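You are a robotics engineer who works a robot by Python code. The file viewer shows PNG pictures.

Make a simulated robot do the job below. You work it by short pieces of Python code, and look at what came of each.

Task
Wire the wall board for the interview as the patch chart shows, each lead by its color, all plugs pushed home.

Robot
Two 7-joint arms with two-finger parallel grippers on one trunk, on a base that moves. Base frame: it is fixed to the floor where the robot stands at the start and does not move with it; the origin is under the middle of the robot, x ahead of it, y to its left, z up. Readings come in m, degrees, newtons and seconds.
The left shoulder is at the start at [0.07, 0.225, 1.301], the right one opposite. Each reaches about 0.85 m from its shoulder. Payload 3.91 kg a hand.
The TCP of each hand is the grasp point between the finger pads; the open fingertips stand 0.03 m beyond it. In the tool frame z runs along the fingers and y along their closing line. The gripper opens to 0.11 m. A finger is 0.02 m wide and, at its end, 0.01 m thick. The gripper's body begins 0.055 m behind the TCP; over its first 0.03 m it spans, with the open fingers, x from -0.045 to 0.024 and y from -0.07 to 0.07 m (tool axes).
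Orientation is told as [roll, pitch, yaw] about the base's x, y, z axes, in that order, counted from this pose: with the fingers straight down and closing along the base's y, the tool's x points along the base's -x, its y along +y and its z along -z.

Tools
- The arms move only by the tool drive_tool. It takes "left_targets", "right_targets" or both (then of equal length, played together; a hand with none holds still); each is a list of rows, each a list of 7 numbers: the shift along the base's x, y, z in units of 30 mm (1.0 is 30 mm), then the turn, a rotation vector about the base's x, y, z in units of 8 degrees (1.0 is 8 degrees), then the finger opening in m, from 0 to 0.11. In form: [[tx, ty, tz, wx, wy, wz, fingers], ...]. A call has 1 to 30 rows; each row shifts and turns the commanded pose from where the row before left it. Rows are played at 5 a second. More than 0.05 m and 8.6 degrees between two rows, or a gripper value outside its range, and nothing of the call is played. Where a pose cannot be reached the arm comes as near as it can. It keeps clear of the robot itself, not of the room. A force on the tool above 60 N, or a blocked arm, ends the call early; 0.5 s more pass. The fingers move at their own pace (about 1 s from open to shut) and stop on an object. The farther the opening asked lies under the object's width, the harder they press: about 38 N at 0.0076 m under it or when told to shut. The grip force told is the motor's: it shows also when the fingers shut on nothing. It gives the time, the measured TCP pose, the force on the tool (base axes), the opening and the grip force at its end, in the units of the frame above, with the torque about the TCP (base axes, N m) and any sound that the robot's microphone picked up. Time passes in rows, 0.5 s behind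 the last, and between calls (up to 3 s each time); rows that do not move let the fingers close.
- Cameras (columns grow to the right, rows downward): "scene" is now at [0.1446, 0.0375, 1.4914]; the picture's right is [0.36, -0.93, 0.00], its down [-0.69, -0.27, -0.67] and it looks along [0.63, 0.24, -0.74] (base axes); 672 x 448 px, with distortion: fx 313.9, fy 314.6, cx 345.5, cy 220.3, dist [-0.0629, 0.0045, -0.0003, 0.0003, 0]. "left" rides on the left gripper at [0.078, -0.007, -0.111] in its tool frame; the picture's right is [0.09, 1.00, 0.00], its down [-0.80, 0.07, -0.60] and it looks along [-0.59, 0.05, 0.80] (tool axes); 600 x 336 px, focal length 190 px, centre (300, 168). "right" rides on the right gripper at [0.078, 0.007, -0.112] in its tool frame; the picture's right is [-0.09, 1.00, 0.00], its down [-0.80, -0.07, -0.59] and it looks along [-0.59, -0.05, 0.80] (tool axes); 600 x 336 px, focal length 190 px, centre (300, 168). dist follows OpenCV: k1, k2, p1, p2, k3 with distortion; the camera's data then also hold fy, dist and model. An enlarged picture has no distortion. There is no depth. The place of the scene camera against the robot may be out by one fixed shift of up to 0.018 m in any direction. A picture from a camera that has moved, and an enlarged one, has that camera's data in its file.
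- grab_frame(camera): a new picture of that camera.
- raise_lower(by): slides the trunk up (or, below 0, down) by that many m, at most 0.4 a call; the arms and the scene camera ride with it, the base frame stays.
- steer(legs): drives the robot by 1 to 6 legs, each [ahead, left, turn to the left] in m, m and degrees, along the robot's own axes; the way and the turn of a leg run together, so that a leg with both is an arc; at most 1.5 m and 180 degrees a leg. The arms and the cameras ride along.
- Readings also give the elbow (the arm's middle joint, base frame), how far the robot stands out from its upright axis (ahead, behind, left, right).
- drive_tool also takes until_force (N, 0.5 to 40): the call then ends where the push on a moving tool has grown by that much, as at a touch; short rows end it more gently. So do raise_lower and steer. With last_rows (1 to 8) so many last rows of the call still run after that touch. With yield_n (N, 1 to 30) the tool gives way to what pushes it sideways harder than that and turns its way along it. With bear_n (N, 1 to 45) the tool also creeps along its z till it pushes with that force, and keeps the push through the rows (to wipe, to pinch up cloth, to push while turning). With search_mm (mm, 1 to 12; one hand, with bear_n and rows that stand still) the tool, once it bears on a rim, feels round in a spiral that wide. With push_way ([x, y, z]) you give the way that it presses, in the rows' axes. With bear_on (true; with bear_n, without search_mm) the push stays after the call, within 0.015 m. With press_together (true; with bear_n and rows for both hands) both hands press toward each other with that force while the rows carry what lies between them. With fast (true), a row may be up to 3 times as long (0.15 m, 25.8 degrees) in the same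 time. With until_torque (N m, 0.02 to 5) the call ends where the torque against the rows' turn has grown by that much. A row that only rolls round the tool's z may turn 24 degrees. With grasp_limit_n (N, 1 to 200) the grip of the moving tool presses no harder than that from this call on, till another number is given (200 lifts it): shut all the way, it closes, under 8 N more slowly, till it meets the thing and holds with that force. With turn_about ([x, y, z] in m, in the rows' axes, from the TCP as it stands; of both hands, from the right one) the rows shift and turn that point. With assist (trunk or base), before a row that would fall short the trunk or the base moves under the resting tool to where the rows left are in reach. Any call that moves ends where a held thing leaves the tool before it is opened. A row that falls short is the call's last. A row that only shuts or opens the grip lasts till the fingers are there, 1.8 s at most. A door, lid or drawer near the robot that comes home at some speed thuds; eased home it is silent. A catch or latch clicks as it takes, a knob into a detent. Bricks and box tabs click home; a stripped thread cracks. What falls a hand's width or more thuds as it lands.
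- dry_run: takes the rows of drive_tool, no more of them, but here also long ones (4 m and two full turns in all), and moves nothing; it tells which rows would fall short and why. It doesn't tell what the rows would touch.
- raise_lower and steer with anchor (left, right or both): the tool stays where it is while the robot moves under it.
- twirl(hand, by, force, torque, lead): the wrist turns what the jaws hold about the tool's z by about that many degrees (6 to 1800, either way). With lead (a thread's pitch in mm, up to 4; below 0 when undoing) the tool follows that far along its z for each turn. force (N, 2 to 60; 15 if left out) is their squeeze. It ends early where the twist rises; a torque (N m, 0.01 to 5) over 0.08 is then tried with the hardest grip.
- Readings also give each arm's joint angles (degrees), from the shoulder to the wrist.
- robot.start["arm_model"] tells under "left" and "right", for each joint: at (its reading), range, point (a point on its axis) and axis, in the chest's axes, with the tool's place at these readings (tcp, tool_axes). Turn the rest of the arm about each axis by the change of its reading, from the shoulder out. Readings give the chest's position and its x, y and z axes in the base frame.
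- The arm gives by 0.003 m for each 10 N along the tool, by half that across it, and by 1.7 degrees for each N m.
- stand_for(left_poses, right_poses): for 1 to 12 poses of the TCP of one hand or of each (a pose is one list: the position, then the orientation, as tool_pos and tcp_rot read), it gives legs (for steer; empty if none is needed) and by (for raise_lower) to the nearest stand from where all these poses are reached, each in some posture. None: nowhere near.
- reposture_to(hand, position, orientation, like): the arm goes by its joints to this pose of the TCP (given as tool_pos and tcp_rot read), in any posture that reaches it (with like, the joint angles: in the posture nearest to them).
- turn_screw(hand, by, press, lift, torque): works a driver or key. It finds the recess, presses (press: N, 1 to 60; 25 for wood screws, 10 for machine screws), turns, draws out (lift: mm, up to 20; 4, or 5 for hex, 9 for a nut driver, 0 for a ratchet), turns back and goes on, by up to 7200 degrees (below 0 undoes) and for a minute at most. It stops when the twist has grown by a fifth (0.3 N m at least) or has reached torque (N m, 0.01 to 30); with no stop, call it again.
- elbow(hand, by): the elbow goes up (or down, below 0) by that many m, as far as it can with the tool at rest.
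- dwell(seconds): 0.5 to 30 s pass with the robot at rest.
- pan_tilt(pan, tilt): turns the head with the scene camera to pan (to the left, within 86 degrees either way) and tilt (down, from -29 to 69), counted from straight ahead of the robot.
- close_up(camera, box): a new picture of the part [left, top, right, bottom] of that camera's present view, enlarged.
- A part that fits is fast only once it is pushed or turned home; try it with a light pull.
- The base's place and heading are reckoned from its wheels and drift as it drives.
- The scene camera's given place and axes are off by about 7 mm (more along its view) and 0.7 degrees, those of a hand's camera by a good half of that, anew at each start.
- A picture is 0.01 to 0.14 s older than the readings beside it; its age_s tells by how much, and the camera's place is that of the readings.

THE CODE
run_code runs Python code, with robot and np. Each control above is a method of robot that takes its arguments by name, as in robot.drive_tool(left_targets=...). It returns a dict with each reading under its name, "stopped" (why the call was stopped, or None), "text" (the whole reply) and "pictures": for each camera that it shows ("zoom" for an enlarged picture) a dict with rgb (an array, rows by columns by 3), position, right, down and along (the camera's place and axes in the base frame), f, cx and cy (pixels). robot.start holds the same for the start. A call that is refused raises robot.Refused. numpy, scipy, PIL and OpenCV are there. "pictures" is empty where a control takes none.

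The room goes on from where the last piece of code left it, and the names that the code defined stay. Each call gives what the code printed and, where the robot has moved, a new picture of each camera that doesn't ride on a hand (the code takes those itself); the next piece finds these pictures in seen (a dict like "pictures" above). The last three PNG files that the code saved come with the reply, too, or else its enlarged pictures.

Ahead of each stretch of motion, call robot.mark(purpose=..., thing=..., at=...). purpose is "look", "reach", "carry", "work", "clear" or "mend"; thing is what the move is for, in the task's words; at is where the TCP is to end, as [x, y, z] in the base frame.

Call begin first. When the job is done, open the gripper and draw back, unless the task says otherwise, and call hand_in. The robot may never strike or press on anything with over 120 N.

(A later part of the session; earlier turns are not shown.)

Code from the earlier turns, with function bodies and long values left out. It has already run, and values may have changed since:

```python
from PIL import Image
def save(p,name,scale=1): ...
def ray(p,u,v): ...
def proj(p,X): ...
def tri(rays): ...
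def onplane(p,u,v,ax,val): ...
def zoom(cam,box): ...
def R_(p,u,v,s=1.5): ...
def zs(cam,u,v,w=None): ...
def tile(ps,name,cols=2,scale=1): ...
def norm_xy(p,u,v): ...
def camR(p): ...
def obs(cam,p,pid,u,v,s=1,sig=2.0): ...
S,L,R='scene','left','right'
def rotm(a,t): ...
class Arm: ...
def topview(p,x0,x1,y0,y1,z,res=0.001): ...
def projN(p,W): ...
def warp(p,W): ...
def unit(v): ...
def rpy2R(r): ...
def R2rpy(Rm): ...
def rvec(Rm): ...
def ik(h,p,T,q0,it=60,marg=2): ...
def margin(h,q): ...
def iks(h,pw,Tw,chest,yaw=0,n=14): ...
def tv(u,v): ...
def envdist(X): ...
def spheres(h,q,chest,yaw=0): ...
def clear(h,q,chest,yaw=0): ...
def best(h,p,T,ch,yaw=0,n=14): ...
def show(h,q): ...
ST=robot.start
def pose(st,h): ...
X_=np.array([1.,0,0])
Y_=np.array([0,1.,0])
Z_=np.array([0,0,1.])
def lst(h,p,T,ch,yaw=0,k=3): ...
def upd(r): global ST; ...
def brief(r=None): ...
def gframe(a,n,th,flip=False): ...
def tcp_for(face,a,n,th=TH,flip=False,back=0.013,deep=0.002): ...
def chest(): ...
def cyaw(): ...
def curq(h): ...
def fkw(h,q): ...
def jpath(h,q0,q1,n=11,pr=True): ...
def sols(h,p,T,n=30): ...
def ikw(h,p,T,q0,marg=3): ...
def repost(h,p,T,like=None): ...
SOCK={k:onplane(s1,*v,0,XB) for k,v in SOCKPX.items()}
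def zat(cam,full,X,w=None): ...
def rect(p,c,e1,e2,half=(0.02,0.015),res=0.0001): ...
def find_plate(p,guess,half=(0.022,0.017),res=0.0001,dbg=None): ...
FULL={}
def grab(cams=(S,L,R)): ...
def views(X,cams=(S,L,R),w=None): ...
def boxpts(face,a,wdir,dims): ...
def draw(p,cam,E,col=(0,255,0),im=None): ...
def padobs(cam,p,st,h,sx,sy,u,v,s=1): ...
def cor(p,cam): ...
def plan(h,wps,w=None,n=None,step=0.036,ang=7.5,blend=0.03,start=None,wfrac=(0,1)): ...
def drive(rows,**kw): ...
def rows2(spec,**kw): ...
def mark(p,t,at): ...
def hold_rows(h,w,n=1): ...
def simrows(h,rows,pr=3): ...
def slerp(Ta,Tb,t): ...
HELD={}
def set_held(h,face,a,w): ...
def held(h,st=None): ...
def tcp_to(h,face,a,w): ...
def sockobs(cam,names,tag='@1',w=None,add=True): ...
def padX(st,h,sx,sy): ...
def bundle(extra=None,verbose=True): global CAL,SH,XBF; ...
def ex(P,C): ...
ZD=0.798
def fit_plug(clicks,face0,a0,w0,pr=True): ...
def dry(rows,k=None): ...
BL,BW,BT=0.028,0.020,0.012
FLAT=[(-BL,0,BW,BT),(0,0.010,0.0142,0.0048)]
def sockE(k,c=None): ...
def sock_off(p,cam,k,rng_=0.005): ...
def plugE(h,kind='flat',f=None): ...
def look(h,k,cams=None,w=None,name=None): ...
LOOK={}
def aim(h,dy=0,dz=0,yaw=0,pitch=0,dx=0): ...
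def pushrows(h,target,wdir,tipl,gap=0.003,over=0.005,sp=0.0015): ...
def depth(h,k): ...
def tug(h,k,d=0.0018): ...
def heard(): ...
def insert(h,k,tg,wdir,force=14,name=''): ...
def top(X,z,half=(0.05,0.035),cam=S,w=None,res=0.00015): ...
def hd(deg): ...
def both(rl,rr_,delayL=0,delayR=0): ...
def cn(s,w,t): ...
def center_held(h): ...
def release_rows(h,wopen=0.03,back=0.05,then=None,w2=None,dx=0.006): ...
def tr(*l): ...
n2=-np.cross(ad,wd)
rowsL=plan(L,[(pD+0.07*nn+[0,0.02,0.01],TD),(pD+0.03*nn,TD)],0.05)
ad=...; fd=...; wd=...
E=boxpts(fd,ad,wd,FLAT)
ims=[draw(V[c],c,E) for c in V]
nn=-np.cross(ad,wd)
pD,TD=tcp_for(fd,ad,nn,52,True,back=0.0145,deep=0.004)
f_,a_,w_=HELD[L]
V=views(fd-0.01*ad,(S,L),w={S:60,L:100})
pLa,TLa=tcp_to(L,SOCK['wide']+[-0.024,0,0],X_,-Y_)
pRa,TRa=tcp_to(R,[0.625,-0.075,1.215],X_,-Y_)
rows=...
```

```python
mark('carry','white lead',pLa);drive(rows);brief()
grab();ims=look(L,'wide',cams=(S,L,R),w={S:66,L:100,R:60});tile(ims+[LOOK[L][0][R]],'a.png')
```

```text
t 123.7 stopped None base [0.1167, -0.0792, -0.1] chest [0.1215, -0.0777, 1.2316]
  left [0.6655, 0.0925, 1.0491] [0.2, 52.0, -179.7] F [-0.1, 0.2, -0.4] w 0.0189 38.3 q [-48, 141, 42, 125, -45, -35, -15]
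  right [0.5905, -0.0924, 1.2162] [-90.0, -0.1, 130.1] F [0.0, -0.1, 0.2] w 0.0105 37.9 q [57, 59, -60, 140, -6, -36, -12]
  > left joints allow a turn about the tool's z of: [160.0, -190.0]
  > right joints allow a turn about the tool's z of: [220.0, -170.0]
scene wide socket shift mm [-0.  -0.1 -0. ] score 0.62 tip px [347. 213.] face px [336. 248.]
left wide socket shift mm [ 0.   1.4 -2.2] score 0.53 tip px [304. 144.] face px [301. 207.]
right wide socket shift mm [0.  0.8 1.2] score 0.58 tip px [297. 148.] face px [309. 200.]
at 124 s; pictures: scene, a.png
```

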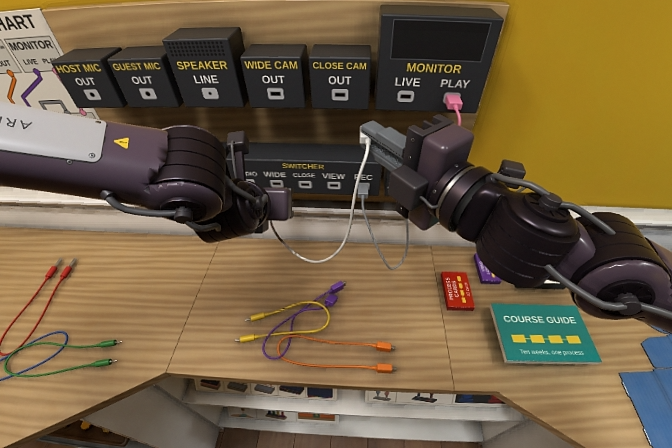

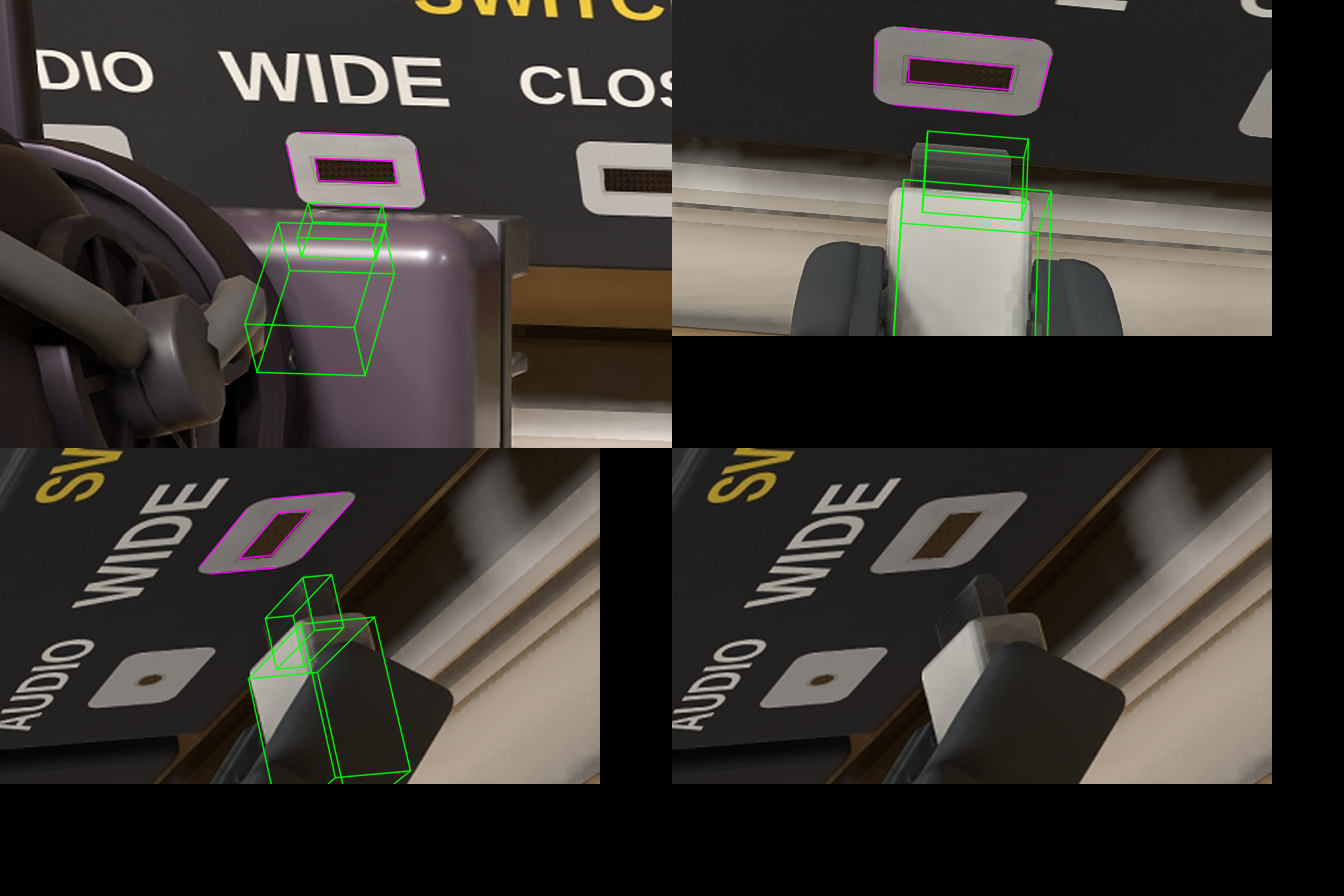

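```python
f,a_,w_=held(L);set_held(L,f+[0,0.002,0],a_,w_)
ok=insert(L,'wide',SOCK['wide']+[0,0.0014,0.0015],-Y_,name='white');print(ok)
grab();look(L,'wide',cams=(L,R),w={L:100,R:60});tile([LOOK[L][0][L],LOOK[L][0][R]],'a.png')
```

```text
stopped in row 14 (left hand): the force on the tool changed by as much as was asked; the commanded pose now lies on the row's line, as far along as the tool got ['heard: snap']
face-socket mm [-1.1  1.   1.7] F [-1.6, 0.6, 1.4] M [0.03, -0.02, 0.01]
face-socket mm [-1.1  1.   1.6] F [4.7, 0.4, -0.6] M [0.04, 0.01, 0.02]
['left_mean force: [3.42, 0.53, -0.03]', 'right_mean force: [-0.07, -0.21, -0.03]']
True
left wide socket shift mm [ 0.   2.1 -4.9] score 0.13 tip px [303.  76.] face px [300. 139.]
right wide socket shift mm [ 0.   0.8 -0.3] score 0.28 tip px [279.  99.] face px [290. 149.]
at 128 s; pictures: scene, a.png
```

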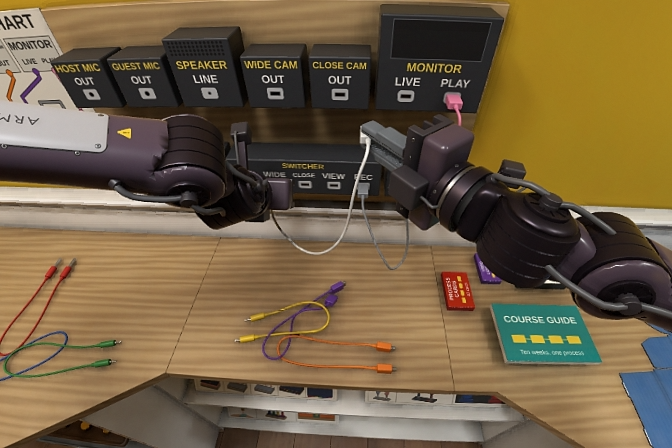

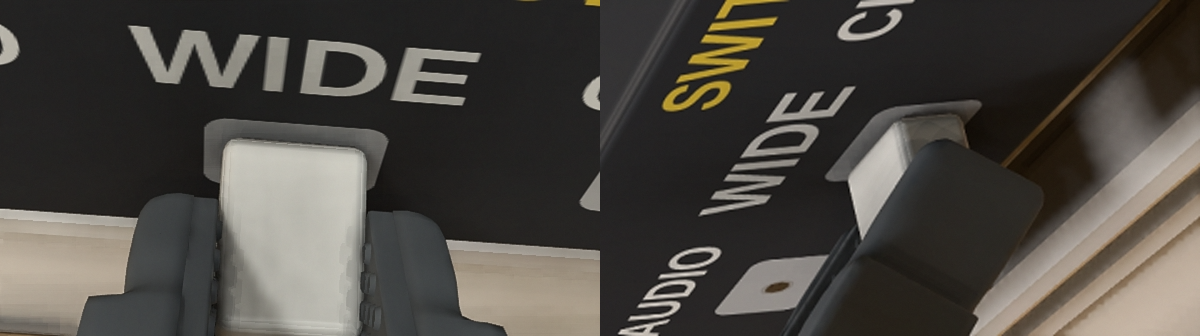

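```python
im,fpx=top(np.array([0.487,-0.135,0.81]),ZD+BW,half=(0.045,0.04));Image.fromarray(im).save('b.png')
save(zs(S,325,325,170),'c.png',1.5)
pG,TG=tcp_for([0.503,-0.143,0.808],hd(-88),Z_,55,True);print([show(L,q) for q in sols(L,pG,TG,40)[:12:2]])
p,T=pose(ST,L)
pW=np.array([0.52,0.17,0.99]);TW=slerp(T,TG,0.6)
rl=release_rows(L,wopen=0.038,back=0.05,then=[(np.array([0.58,0.17,1.06]),slerp(T,TG,0.15)),(pW,TW)],w2=0.036)
pRa,TRa=tcp_to(R,SOCK['wcam']+[-0.024,0,0],X_,-Y_)
rr_=plan(R,[(pRa+[-0.03,-0.02,0],TRa),(pRa,TRa)],step=0.03)
rows=both(rl,rr_,delayR=7);simrows(L,rl,3);dry(rows)
dry({L:rl+plan(L,[(pG+[0,0.03,0.06],TG),(pG,TG)],start=(pW,TW))})
```

```text
['[58, 44, -100, 104, -19, 7, -133] m38', '[38, 43, -74, 102, -34, 3, -144] m28', '[14, 30, -39, 99, -58, -9, -159] m13', '[87, 30, -142, 104, 13, 7, -113] m5']
   0 True [0.69  0.093 1.05 ] [-52, 140, 45, 119, -44, -33, -21] m7 clear 0.055
   3 True [0.678 0.093 1.058] [-50, 139, 46, 122, -46, -33, -19] m8 clear 0.067
   6 True [0.605 0.142 1.068] [-36, 109, 35, 138, -41, -32, -46] m5 clear 0.14
   9 True [0.558 0.17  1.032] [-33, 65, 34, 138, -50, -14, -97] m5 clear 0.179
   12 True [0.527 0.17  0.995] [-39, 61, 36, 131, -53, 7, -121] m13 clear 0.18
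   13 True [0.522 0.17  0.99 ] [-39, 62, 35, 129, -53, 9, -124] m14 clear 0.18
left least clearance [0.055 0.   ] least margin 4 end [-39, 62, 35, 129, -53, 9, -124] m14
dry 15 rows: every row is in reach
dry 25 rows: every row is in reach
at 128 s; pictures: scene, b.png, c.png
```

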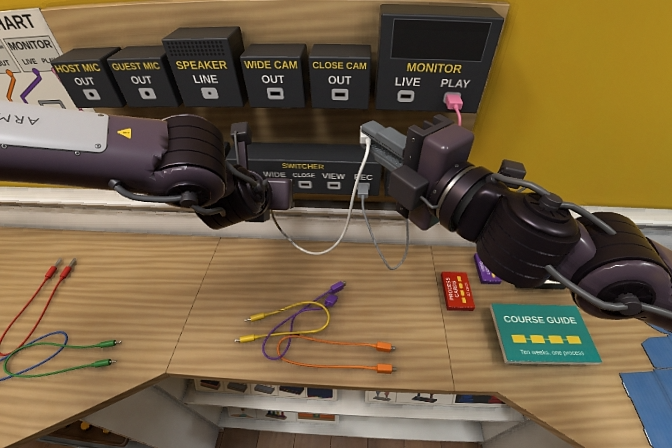

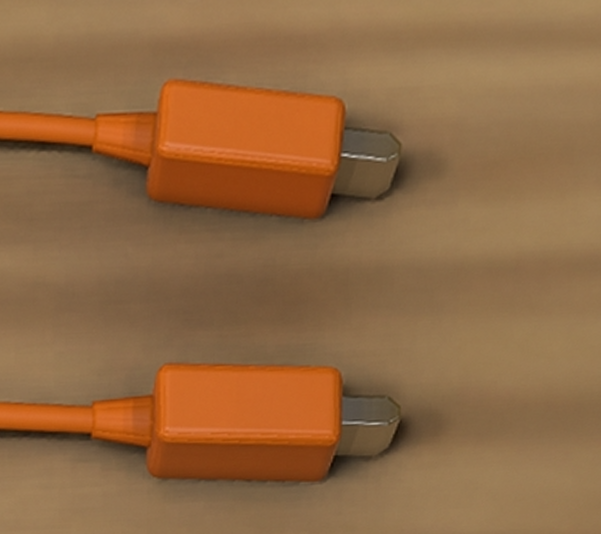

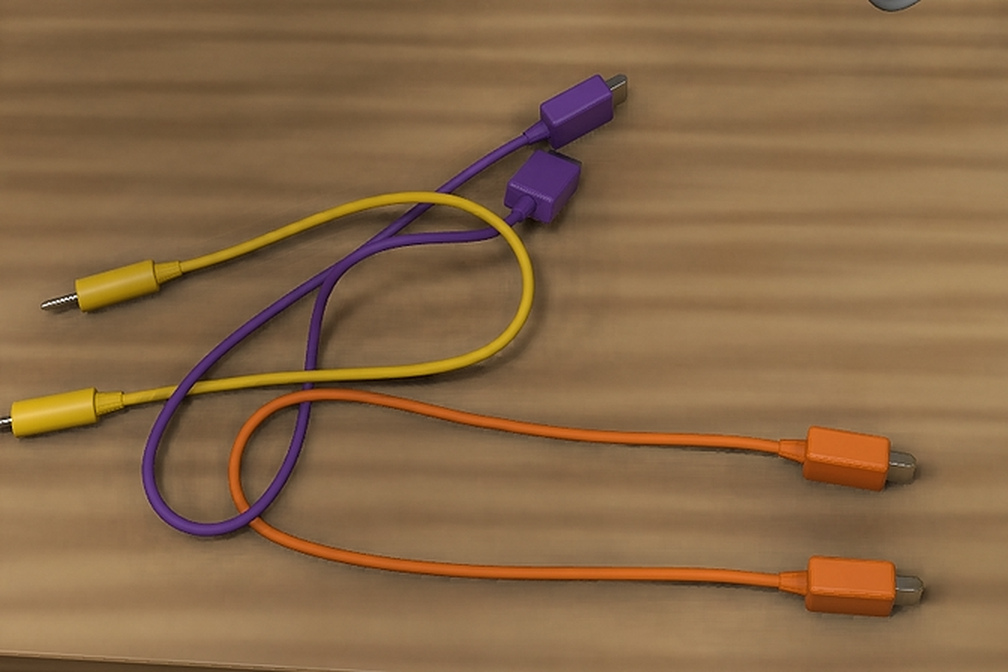

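```python
ffO,frO=fpx(343,133),fpx(160,118)
mark('carry','white lead',pRa);drive(rows);brief()
grab();tile(look(R,'wcam')+[LOOK[R][0][S],zs(S,290,180,200)],'a.png')
```

```text
t 132.3 stopped None base [0.1167, -0.0792, -0.1] chest [0.12, -0.0755, 1.2307]
  left [0.5208, 0.1702, 0.989] [1.5, 53.7, 128.6] F [-0.1, -0.3, -0.4] w 0.0359 0.0 q [-39, 61, 35, 131, -54, 8, -124]
  right [0.6692, 0.0521, 1.2139] [-90.0, 0.0, 130.1] F [-0.5, -0.4, 0.7] w 0.0105 38.3 q [65, 25, -70, 112, 0, -43, -24]
  > left joints allow a turn about the tool's z of: [50.0, -300.0]
  > right joints allow a turn about the tool's z of: [130.0, -240.0]
scene wcam socket shift mm [-0.  -0.1 -0. ] score 0.27 tip px [334. 214.] face px [320. 243.]
right wcam socket shift mm [0.  2.  1.2] score 0.58 tip px [298. 152.] face px [302. 216.]
at 132 s; pictures: scene, a.png
```

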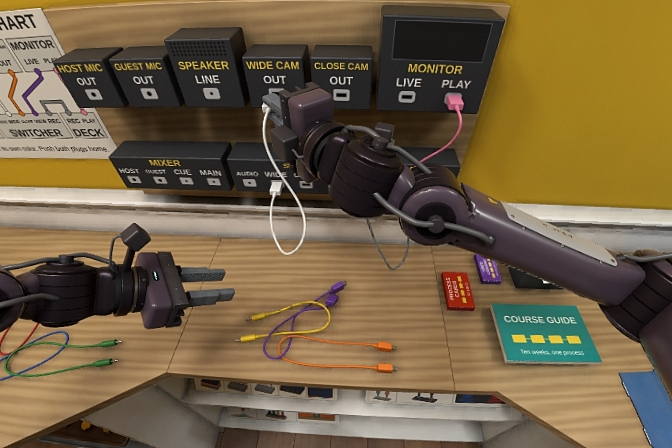

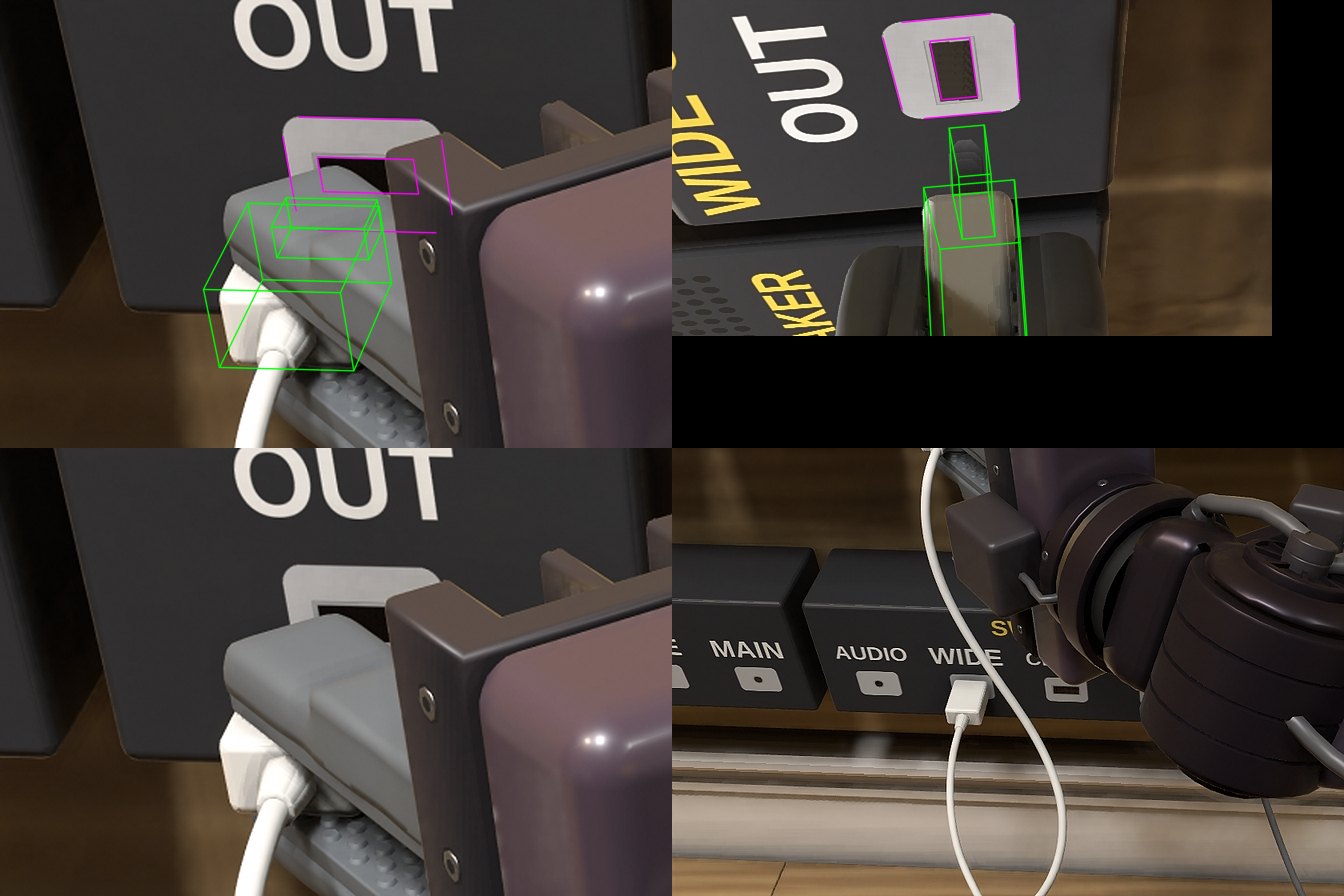

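```python
tg=aim(R,dy=-0.001,dz=0.0001)
ok=insert(R,'wcam',tg,-Y_,name='white');print(ok)
grab();look(R,'wcam');tile([LOOK[R][0][S],LOOK[R][0][R]],'a.png')
```

```text
stopped in row 18 (right hand): the force on the tool changed by as much as was asked; the commanded pose now lies on the row's line, as far along as the tool got ['heard: snap']
face-socket mm [-1.1  0.4  1. ] F [-4.8, -0.1, -1.4] M [0.02, -0.06, 0.04]
face-socket mm [-1.1  0.4  1.1] F [4.3, 3.7, 1.6] M [0.04, -0.05, 0.09]
['left_mean force: [0.12, 0.36, 0.17]', 'right_mean force: [3.93, 3.15, 0.73]']
True
scene wcam socket shift mm [0.  0.  0.4] score 0.11 tip px [359. 183.] face px [347. 211.]
right wcam socket shift mm [ 0.  -0.6  2.2] score 0.27 tip px [293.  74.] face px [297. 138.]
at 138 s; pictures: scene, a.png
```

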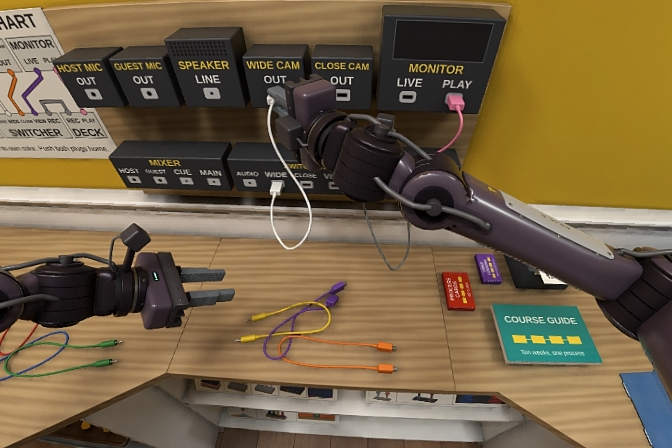

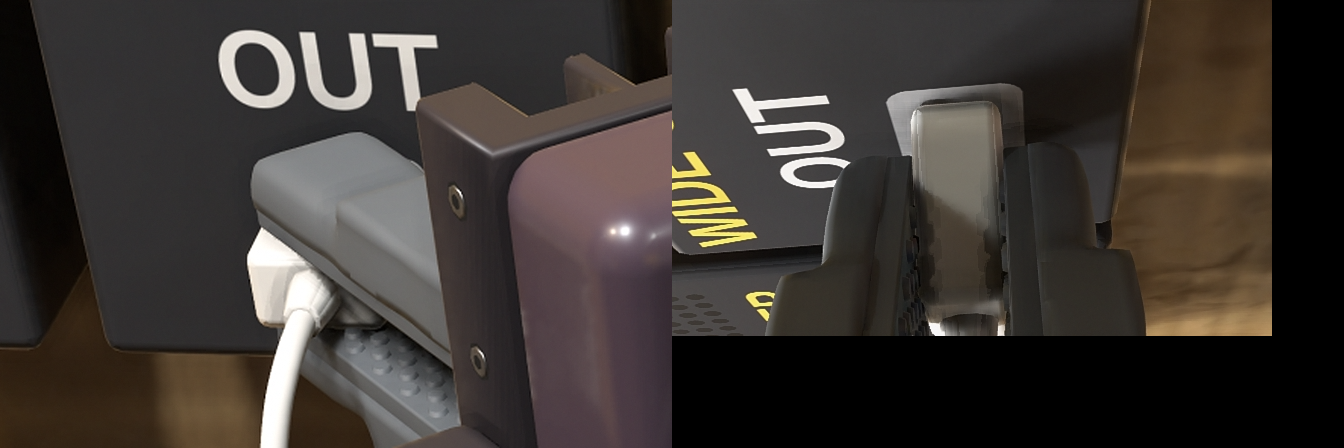

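```python
ax=unit(ffO-frO);face=np.r_[ffO[:2],ZD+BW/2];print(face,np.degrees(np.arctan2(ax[1],ax[0])))
pG,TG=tcp_for(face,ax,Z_,55,True,back=0.012,deep=0.001)
rl=plan(L,[(pG+[0,0.07,0.09],TG),(pG+[0,0.005,0.05],TG),(pG+[0,0,0.026],TG)],0.036)
pW,TW=tcp_for([0.53,-0.29,1.02],-Z_,hd(-105),52,True)
p,T=pose(ST,R)
rr_=release_rows(R,back=0.08,then=[(np.array([0.53,-0.14,1.18]),slerp(T,TW,0.3)),(pW,TW)],w2=0.045)
rows=both(rl,rr_,delayL=3);simrows(L,rl,0);simrows(R,rr_,0);r=dry(rows)
if 'every row' in r['text']:
    mark('reach','orange lead',pG);drive(rows);brief()
    grab();V=views(face-0.01*ax,(S,L),w={S:84,L:120});E=boxpts(face,ax,Z_,FLAT)
    tile([draw(V[c],c,E) for c in V],'a.png')
```

```text
[ 0.5071 -0.1415  0.808 ] -94.68589983950265
left least clearance [ 0.06 10.  ] least margin 15 end [29, 35, -51, 98, -58, 0, -153] m19
right least clearance [0.048 0.   ] least margin 3 end [29, 73, -12, 122, -81, 19, 58] m3
dry 21 rows: right hand would fall short: row 11, 12 (row 11: joint 4, 5 at its end (1 is at the shoulder); short by 0.028 m and 4.0 degrees; another posture of the arm reaches the last pose; with assist the robot looks for a place from which the rows are in reach)
at 138 s; pictures: scene
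```

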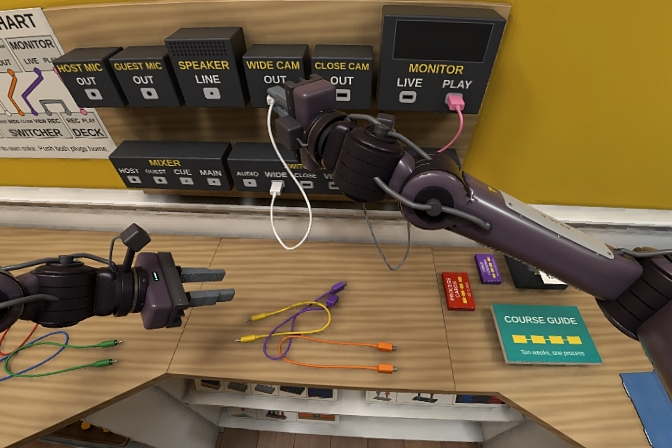

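```python
pW,TW=tcp_for([0.545,-0.29,1.0],-Z_,hd(-98),52,True)
rr_=release_rows(R,back=0.08,then=[(np.array([0.565,-0.13,1.15]),slerp(T,TW,0.45)),(pW,TW)],w2=0.045)
rows=both(rl,rr_,delayL=3);simrows(R,rr_,0);r=dry(rows)
if 'every row' in r['text']:
    mark('reach','orange lead',pG);drive(rows);brief()
    grab();V=views(face-0.01*ax,(S,L),w={S:84,L:120});E=boxpts(face,ax,Z_,FLAT)
    tile([draw(V[c],c,E) for c in V],'a.png')
```

```text
right least clearance [0.048 0.   ] least margin 6 end [50, 75, -40, 115, -76, 23, 49] m7
dry 19 rows: every row is in reach
t 142.6 stopped None base [0.1167, -0.0792, -0.1] chest [0.1209, -0.0787, 1.2301]
  left [0.5082, -0.1042, 0.8507] [-0.1, 55.2, 85.4] F [0.6, -0.3, -0.3] w 0.0359 0.0 q [26, 35, -48, 100, -59, -1, -153]
  right [0.543, -0.3074, 1.0359] [0.0, -37.8, 81.5] F [-0.1, 0.1, 0.6] w 0.0448 0.0 q [51, 77, -42, 116, -75, 23, 50]
  > left joints allow a turn about the tool's z of: [20.0, -330.0]
  > right joints allow a turn about the tool's z of: [120.0, -220.0]
at 143 s; pictures: scene, a.png
```

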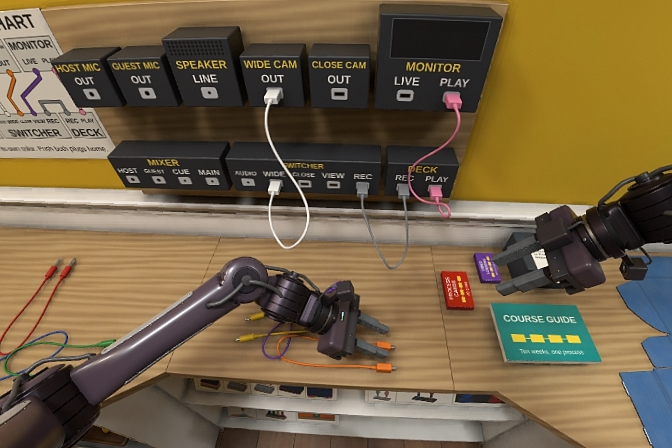

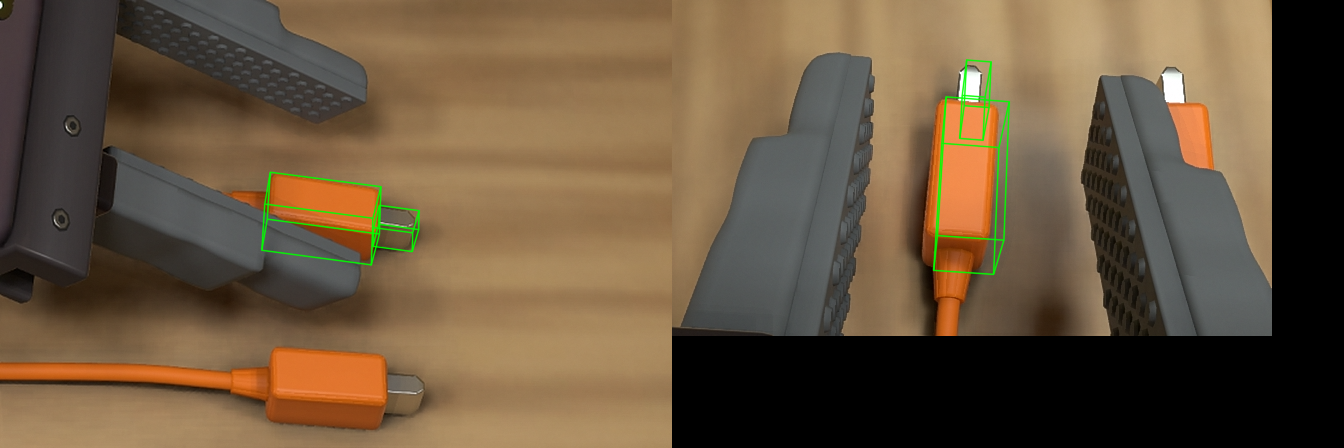

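```python
face=face+[0.0014,0,0];pG,TG=tcp_for(face,ax,Z_,55,True,back=0.012,deep=0.0)
drive({L:plan(L,[(pG,TG)],step=0.012)+hold_rows(L,0.0)});brief()
set_held(L,face,ax,Z_);center_held(L)
grab();V=views(face-0.01*ax,(S,L),w={S:66,L:100});tile([draw(V[c],c,plugE(L)) for c in V],'b.png')
p3,T3=tcp_to(L,[0.575,0.15,1.29],hd(-40),hd(50))
p2,_=tcp_to(L,[0.56,0.16,1.17],hd(-40),hd(50));p1,_=tcp_to(L,[0.53,0.02,1.0],hd(-40),hd(50))
rows=plan(L,[(pG+[0,0.01,0.05],TG),(p1,slerp(TG,T3,0.45)),(p2,slerp(TG,T3,0.9)),(p3,T3)],step=0.025)
simrows(L,rows,0);r=dry({L:rows})
if 0.0095<ST['left_grip_width']<0.0125 and 'every row' in r['text']:
    mark('carry','orange lead',p3);drive({L:rows});brief()
```

```text
t 144.3 stopped None base [0.1167, -0.0792, -0.1] chest [0.121, -0.0787, 1.2301]
  left [0.511, -0.1059, 0.8268] [0.1, 54.6, 85.5] F [-0.2, 0.3, 0.3] w 0.0108 38.4 q [26, 33, -50, 95, -58, -1, -156]
  right [0.5429, -0.3076, 1.0359] [0.0, -37.8, 81.5] F [1.3, -0.4, 0.1] w 0.0448 0.0 q [51, 77, -42, 116, -75, 23, 50]
  > left joints allow a turn about the tool's z of: [20.0, -340.0]
left least clearance [0.046 0.   ] least margin 7 end [23, 57, 24, 107, -73, 48, -25] m10
dry 25 rows: every row is in reach
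t 150.4 stopped None base [0.1167, -0.0792, -0.1] chest [0.1194, -0.0767, 1.231]
  left [0.5607, 0.1863, 1.2895] [89.8, 0.0, -165.1] F [-0.6, -1.0, 0.3] w 0.0107 38.2 q [18, 61, 24, 109, -66, 50, -21]
  right [0.5426, -0.3074, 1.0357] [0.0, -37.8, 81.6] F [0.6, 0.5, 0.1] w 0.0448 0.0 q [51, 77, -42, 116, -75, 23, 50]
  > left joints allow a turn about the tool's z of: [160.0, -200.0]
at 151 s; pictures: scene, b.png
```

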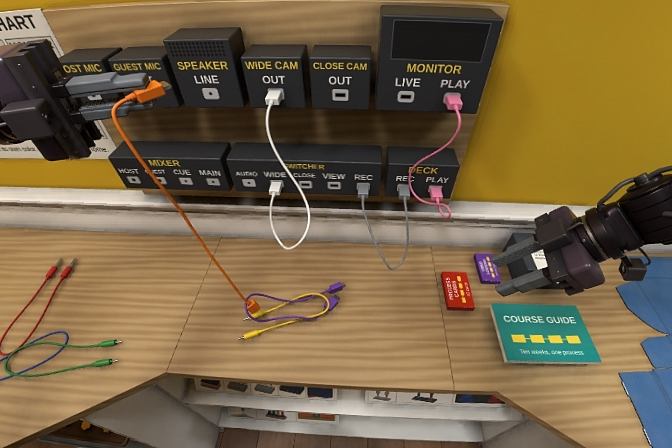

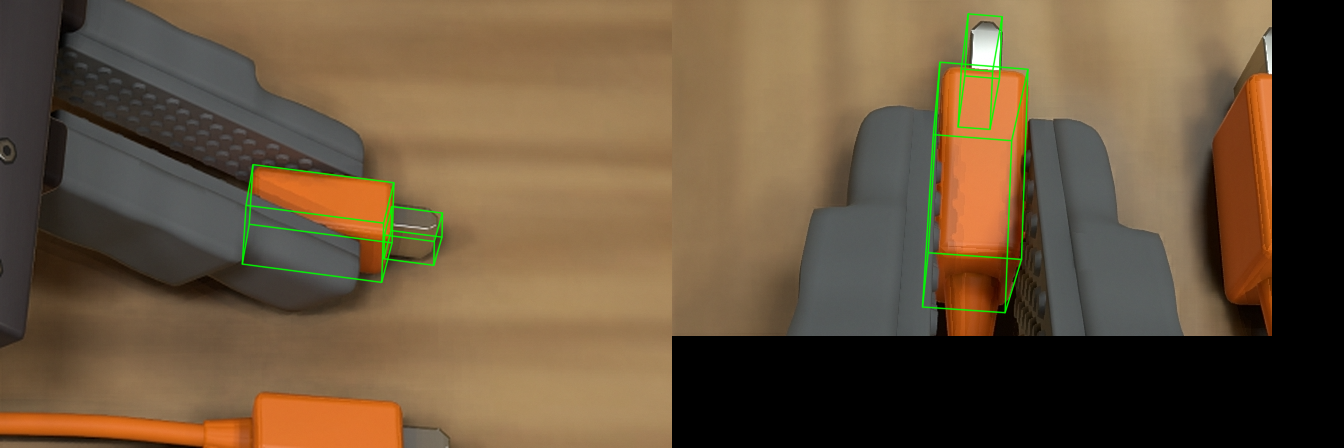

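```python
grab();A1=zs(S,260,310,66);A2=zat(R,FULL[R],[0.53,0.12,0.87],60);A3=zat(L,FULL[L],[0.53,0.12,0.87],80)
tile([zs(S,290,310,150),A1,A2]+([A3] if A3 else []),'a.png')
```

```text
at 151 s; pictures: a.png
```

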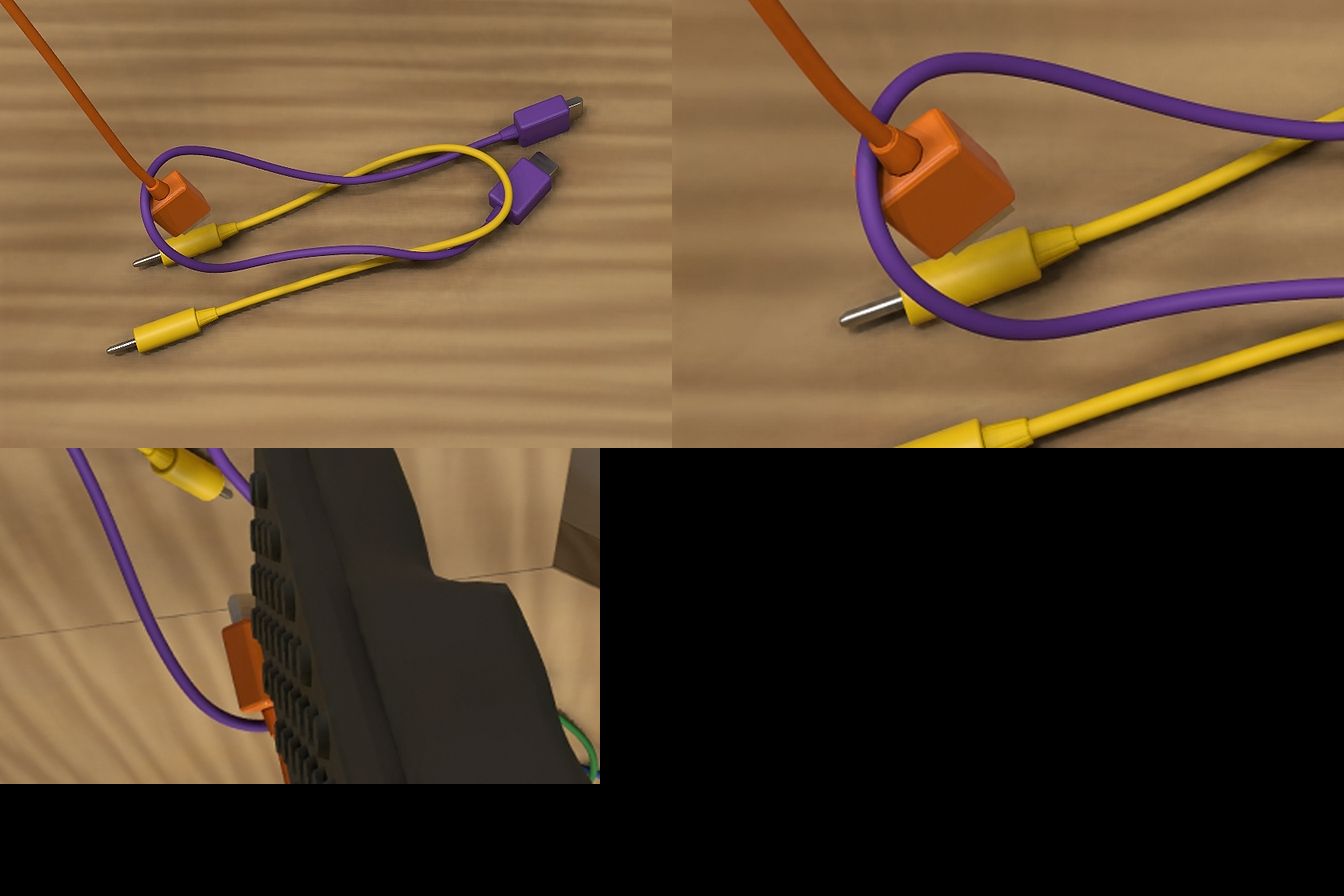

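```python
Xr,e=tr((S,A1,228,160),(R,A2,268,265));print(Xr,e);Xt,e=tr((S,A1,315,235),(R,A2,240,150));print(Xt,e)
p,T=pose(ST,L);dz=-(Xt[2]-ZD)-0.025;print(dz)
mark('mend','orange lead, to shed the purple loop',p+[0,0,dz])
drive({L:plan(L,[(p+[0,0,dz],T)],step=0.015)});brief()
grab();tile([zs(S,290,310,150),zs(S,265,315,70),zat(R,FULL[R],[0.54,0.11,0.83],70)],'a.png')
```

```text
[0.5428 0.1325 0.8955] [0.0014163052552992308, 0.0014163052552993653]
[0.5471 0.1245 0.8591] [0.0017305723429297364, 0.0017305723429298535]
-0.08614503233163681
t 152.6 stopped None base [0.1167, -0.0792, -0.1] chest [0.1193, -0.0766, 1.231]
  left [0.5605, 0.1884, 1.2016] [89.9, 0.1, -165.2] F [-0.7, -0.4, 1.2] w 0.0107 37.9 q [4, 57, 27, 110, -67, 49, -35]
  right [0.5426, -0.3073, 1.0358] [0.0, -37.8, 81.6] F [0.4, -0.2, 0.6] w 0.0448 0.0 q [51, 77, -42, 116, -75, 23, 50]
  > left joints allow a turn about the tool's z of: [150.0, -210.0]
at 153 s; pictures: scene, a.png
```

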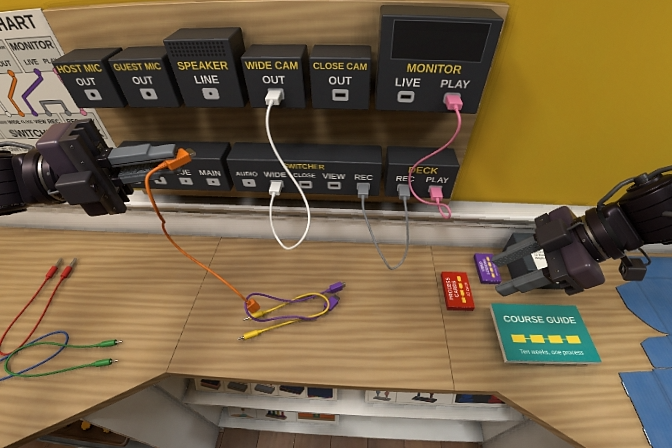

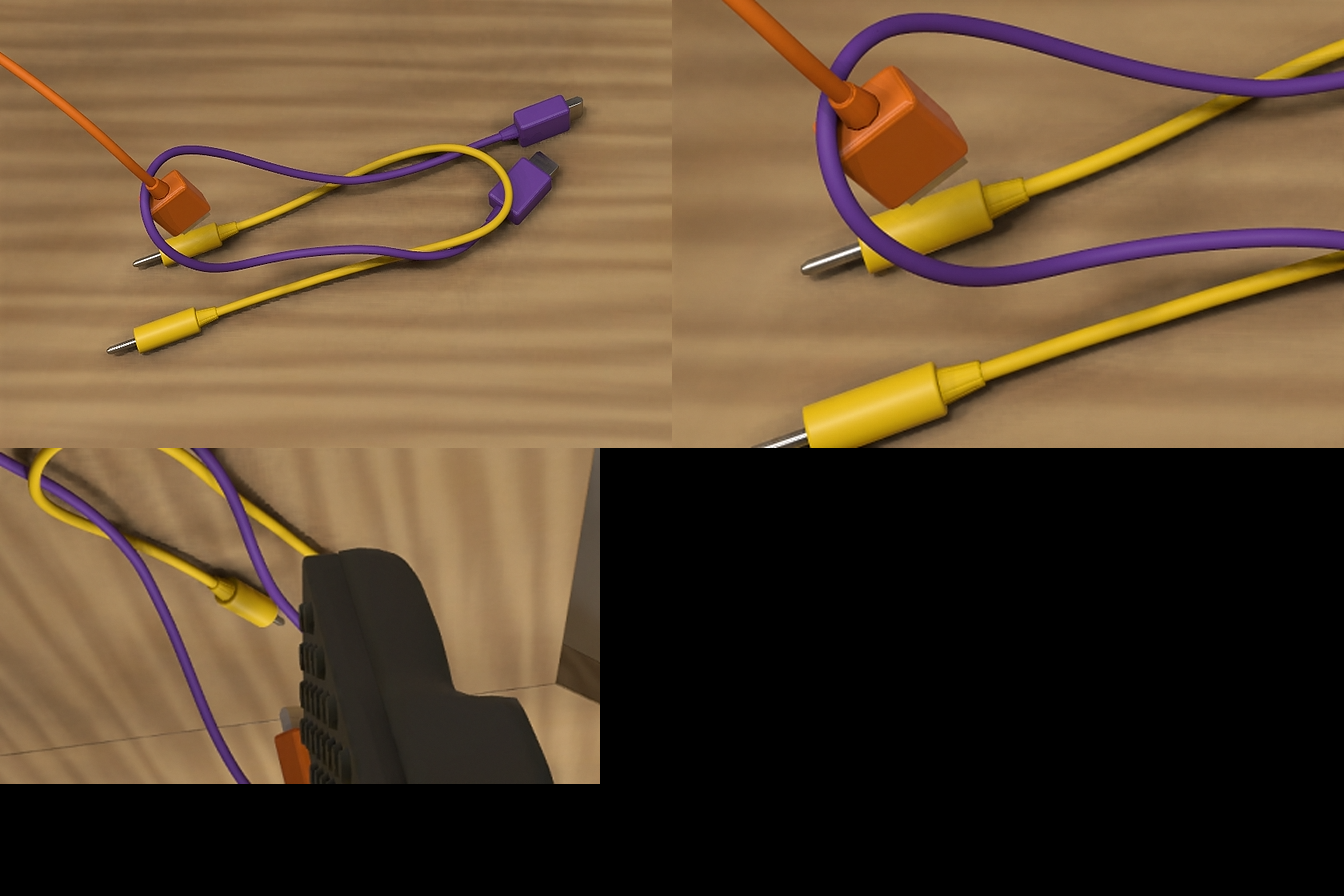

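```python
p,T=pose(ST,L)
pH,TH_=tcp_to(L,[0.64,-0.02,1.30],X_,Y_);p1,_=tcp_to(L,[0.615,-0.01,1.215],X_,Y_)
rows=plan(L,[(p1,slerp(T,TH_,0.8)),(pH,TH_)],step=0.018,blend=0.02);simrows(L,rows,0);r=dry({L:rows})
if 'every row' in r['text']:
    mark('carry','orange lead',pH);drive({L:rows});brief()
```

```text
left least clearance [0.095 0.   ] least margin 3 end [40, 32, -6, 137, -61, -38, -1] m7
dry 17 rows: every row is in reach
t 156.8 stopped None base [0.1167, -0.0792, -0.1] chest [0.1204, -0.0771, 1.233]
  left [0.6034, -0.0028, 1.301] [89.9, 0.0, -125.5] F [-0.1, -0.6, -0.9] w 0.0107 37.6 q [42, 37, -9, 138, -58, -37, 2]
  right [0.5428, -0.307, 1.0352] [0.0, -37.8, 81.6] F [0.3, 0.0, 0.0] w 0.0448 0.0 q [51, 77, -42, 116, -75, 23, 50]
  > left joints allow a turn about the tool's z of: [180.0, -180.0]
at 157 s; pictures: scene
```

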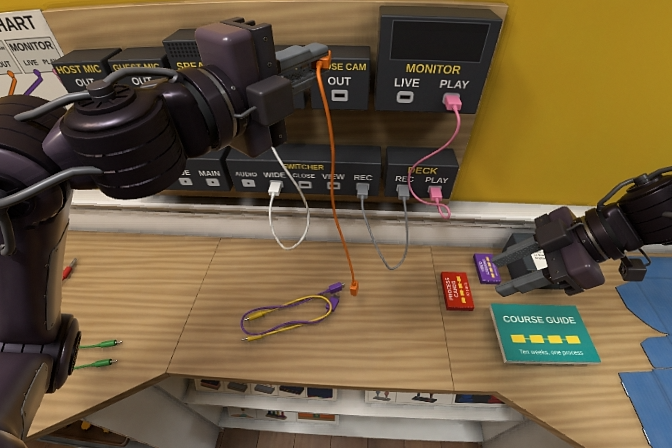

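```python
grab();Xd=np.array([0.575,-0.035,0.89])
V=views(Xd,(S,R),w={S:84,R:84});tile([V[S],V[R]],'a.png')
```

```text
at 160 s; pictures: a.png
```

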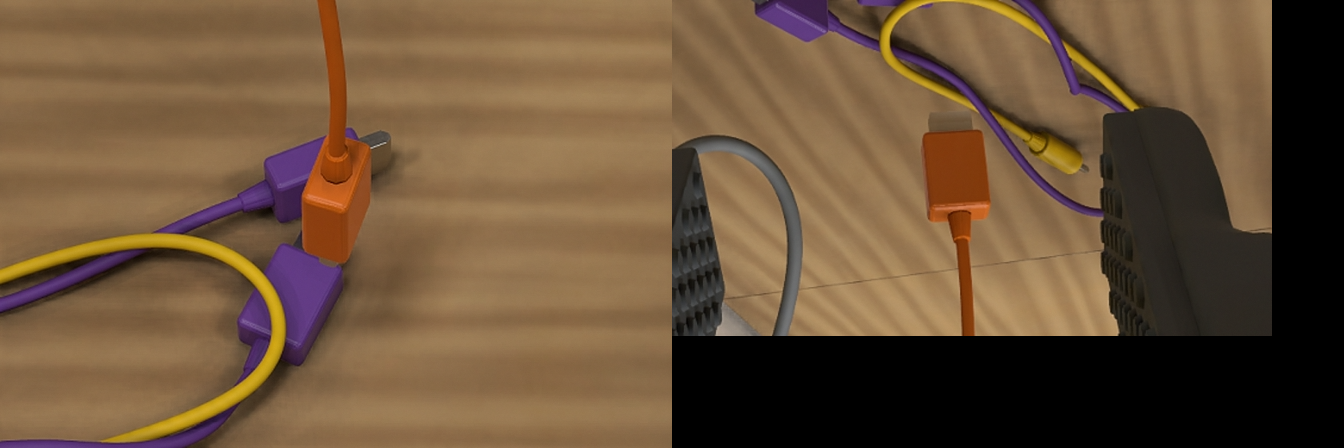

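```python
fd,ad,wd=fit_plug([(S,V[S],cn('r',1,1),372,144),(S,V[S],cn('r',-1,1),346,213),(S,V[S],cn('r',-1,-1),302,199),(S,V[S],cn('f',-1,-1),303,251),(S,V[S],cn('f',-1,1),346,265),(S,V[S],cn('f',1,1),370,198),
  (R,V[R],cn('f',1,1),250,131),(R,V[R],cn('f',-1,1),311,128),(R,V[R],cn('r',1,1),255,207),(R,V[R],cn('r',-1,1),318,203)],Xd,-Z_,hd(-20))
E=boxpts(fd,ad,wd,FLAT)
for nm,n_ in(('wide',-wd),('wide+',wd),('narrow',np.cross(ad,wd))):
    p_,T_=tcp_for(fd,ad,n_,54,True);print(nm,n_,[show(R,q) for q in sols(R,p_,T_,30)[:9:3]])
for nI in(Z_,-Z_,-Y_):
    p_,T_=tcp_for(SOCK['close'],X_,nI,55,True);ss=sols(R,p_,T_,30);print(nI,[show(R,q) for q in ss[:9:3]],[round(clear(R,q,chest()),3) for q in ss[:9:3]])
C1=zs(S,330,175,240);C2=zoom(R,[0,0,330,190]);C3=zoom(L,[300,0,600,200])
tile([C1,C2,C3,draw(V[S],S,E)],'a.png')
```

```text
face [ 0.5825 -0.0338  0.8767] a [ 0.0452  0.0291 -0.9986] w [ 0.9665 -0.2539  0.0364] rms px 1.0
wide [-0.9665  0.2539 -0.0364] ['[35, 12, -71, 106, -3, -100, 87] m14', '[49, 10, -93, 102, 55, -104, 50] m11', '[114, -20, -129, 100, -65, -14, -136] m2']
wide+ [ 0.9665 -0.2539  0.0364] []
narrow [-0.2525 -0.9668 -0.0396] ['[74, 37, -93, 107, -43, -9, 74] m37', '[38, 27, -47, 103, -70, -27, 55] m13', '[35, 24, -41, 102, -74, -31, 53] m9']
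[0. 0. 1.] ['[54, 2, -69, 91, 5, -89, -116] m24', '[55, 1, -63, 89, -30, -89, -87] m23', '[65, -5, -63, 79, -77, -83, -40] m6'] [np.float64(0.064), np.float64(0.064), np.float64(0.064)]
[-0. -0. -1.] [] []
[-0. -1. -0.] ['[45, 24, -80, 99, 28, -25, -47] m44', '[29, 18, -60, 100, 18, -21, -61] m40', '[85, 18, -126, 97, 45, -42, -12] m20'] [np.float64(0.064), np.float64(0.064), np.float64(0.064)]
at 160 s; pictures: a.png
```

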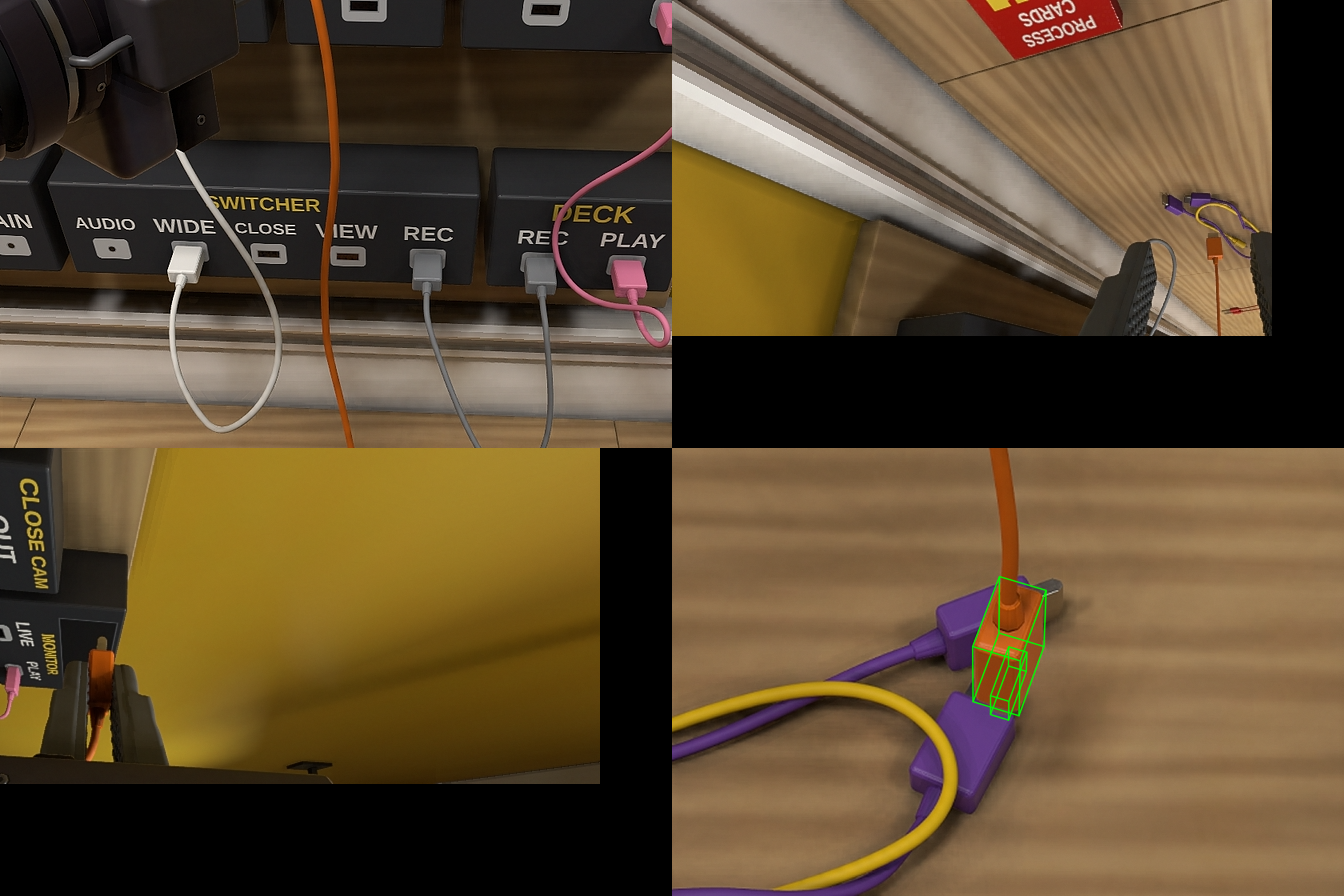

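```python
nn=-wd
for th in(55,50):
    pD,TD=tcp_for(fd,ad,nn,th,True,back=0.0135,deep=0.003);p,T=pose(ST,R)
    rowsR=plan(R,[(pD+0.04*nn+[0.0,-0.12,0.03],slerp(T,TD,0.6)),(pD+0.05*nn+[0,-0.015,0.005],TD),(pD+0.03*nn,TD)],0.045)
    pI,TI=tcp_for(SOCK['close']+[-0.03,-0.04,0],X_,-Y_,th,True)
    r2=plan(R,[(pD,TD)],start=(pD+0.03*nn,TD));r3=plan(R,[(pI+[-0.055,-0.01,-0.025],slerp(TD,TI,0.75)),(pI,TI)],start=(pD,TD))
    print(th);dry({R:rowsR});r=dry({R:rowsR+r2+r3})
```

```text
55
dry 15 rows: right hand would fall short: row 11, 12, 13, 14 (row 11: joint 5, 7 at its end (1 is at the shoulder); short by 0.015 m and 5.0 degrees; another posture of the arm reaches the last pose; with assist the robot looks for a place from which the rows are in reach)
dry 37 rows: right hand would fall short: row 6, 7, 8, 9, 10, 11, 12, 13, 14, 15, 16, 17, 18, 19 (row 6: joint 5, 7 at its end (1 is at the shoulder); short by 0.036 m and 12.0 degrees; another posture of the arm reaches the last pose; with assist the robot looks for a place from which the rows are in reach)
50
dry 15 rows: right hand would fall short: row 11, 12, 13, 14 (row 11: joint 5, 7 at its end (1 is at the shoulder); short by 0.016 m and 6.0 degrees; another posture of the arm reaches the last pose; with assist the robot looks for a place from which the rows are in reach)
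dry 37 rows: right hand would fall short: row 6, 7, 8, 9, 10, 11, 12, 13, 14, 15, 16, 17, 18, 19 (row 6: joint 5, 7 at its end (1 is at the shoulder); short by 0.038 m and 13.0 degrees; another posture of the arm reaches the last pose; with assist the robot looks for a place from which the rows are in reach)
at 160 s; pictures: scene
```

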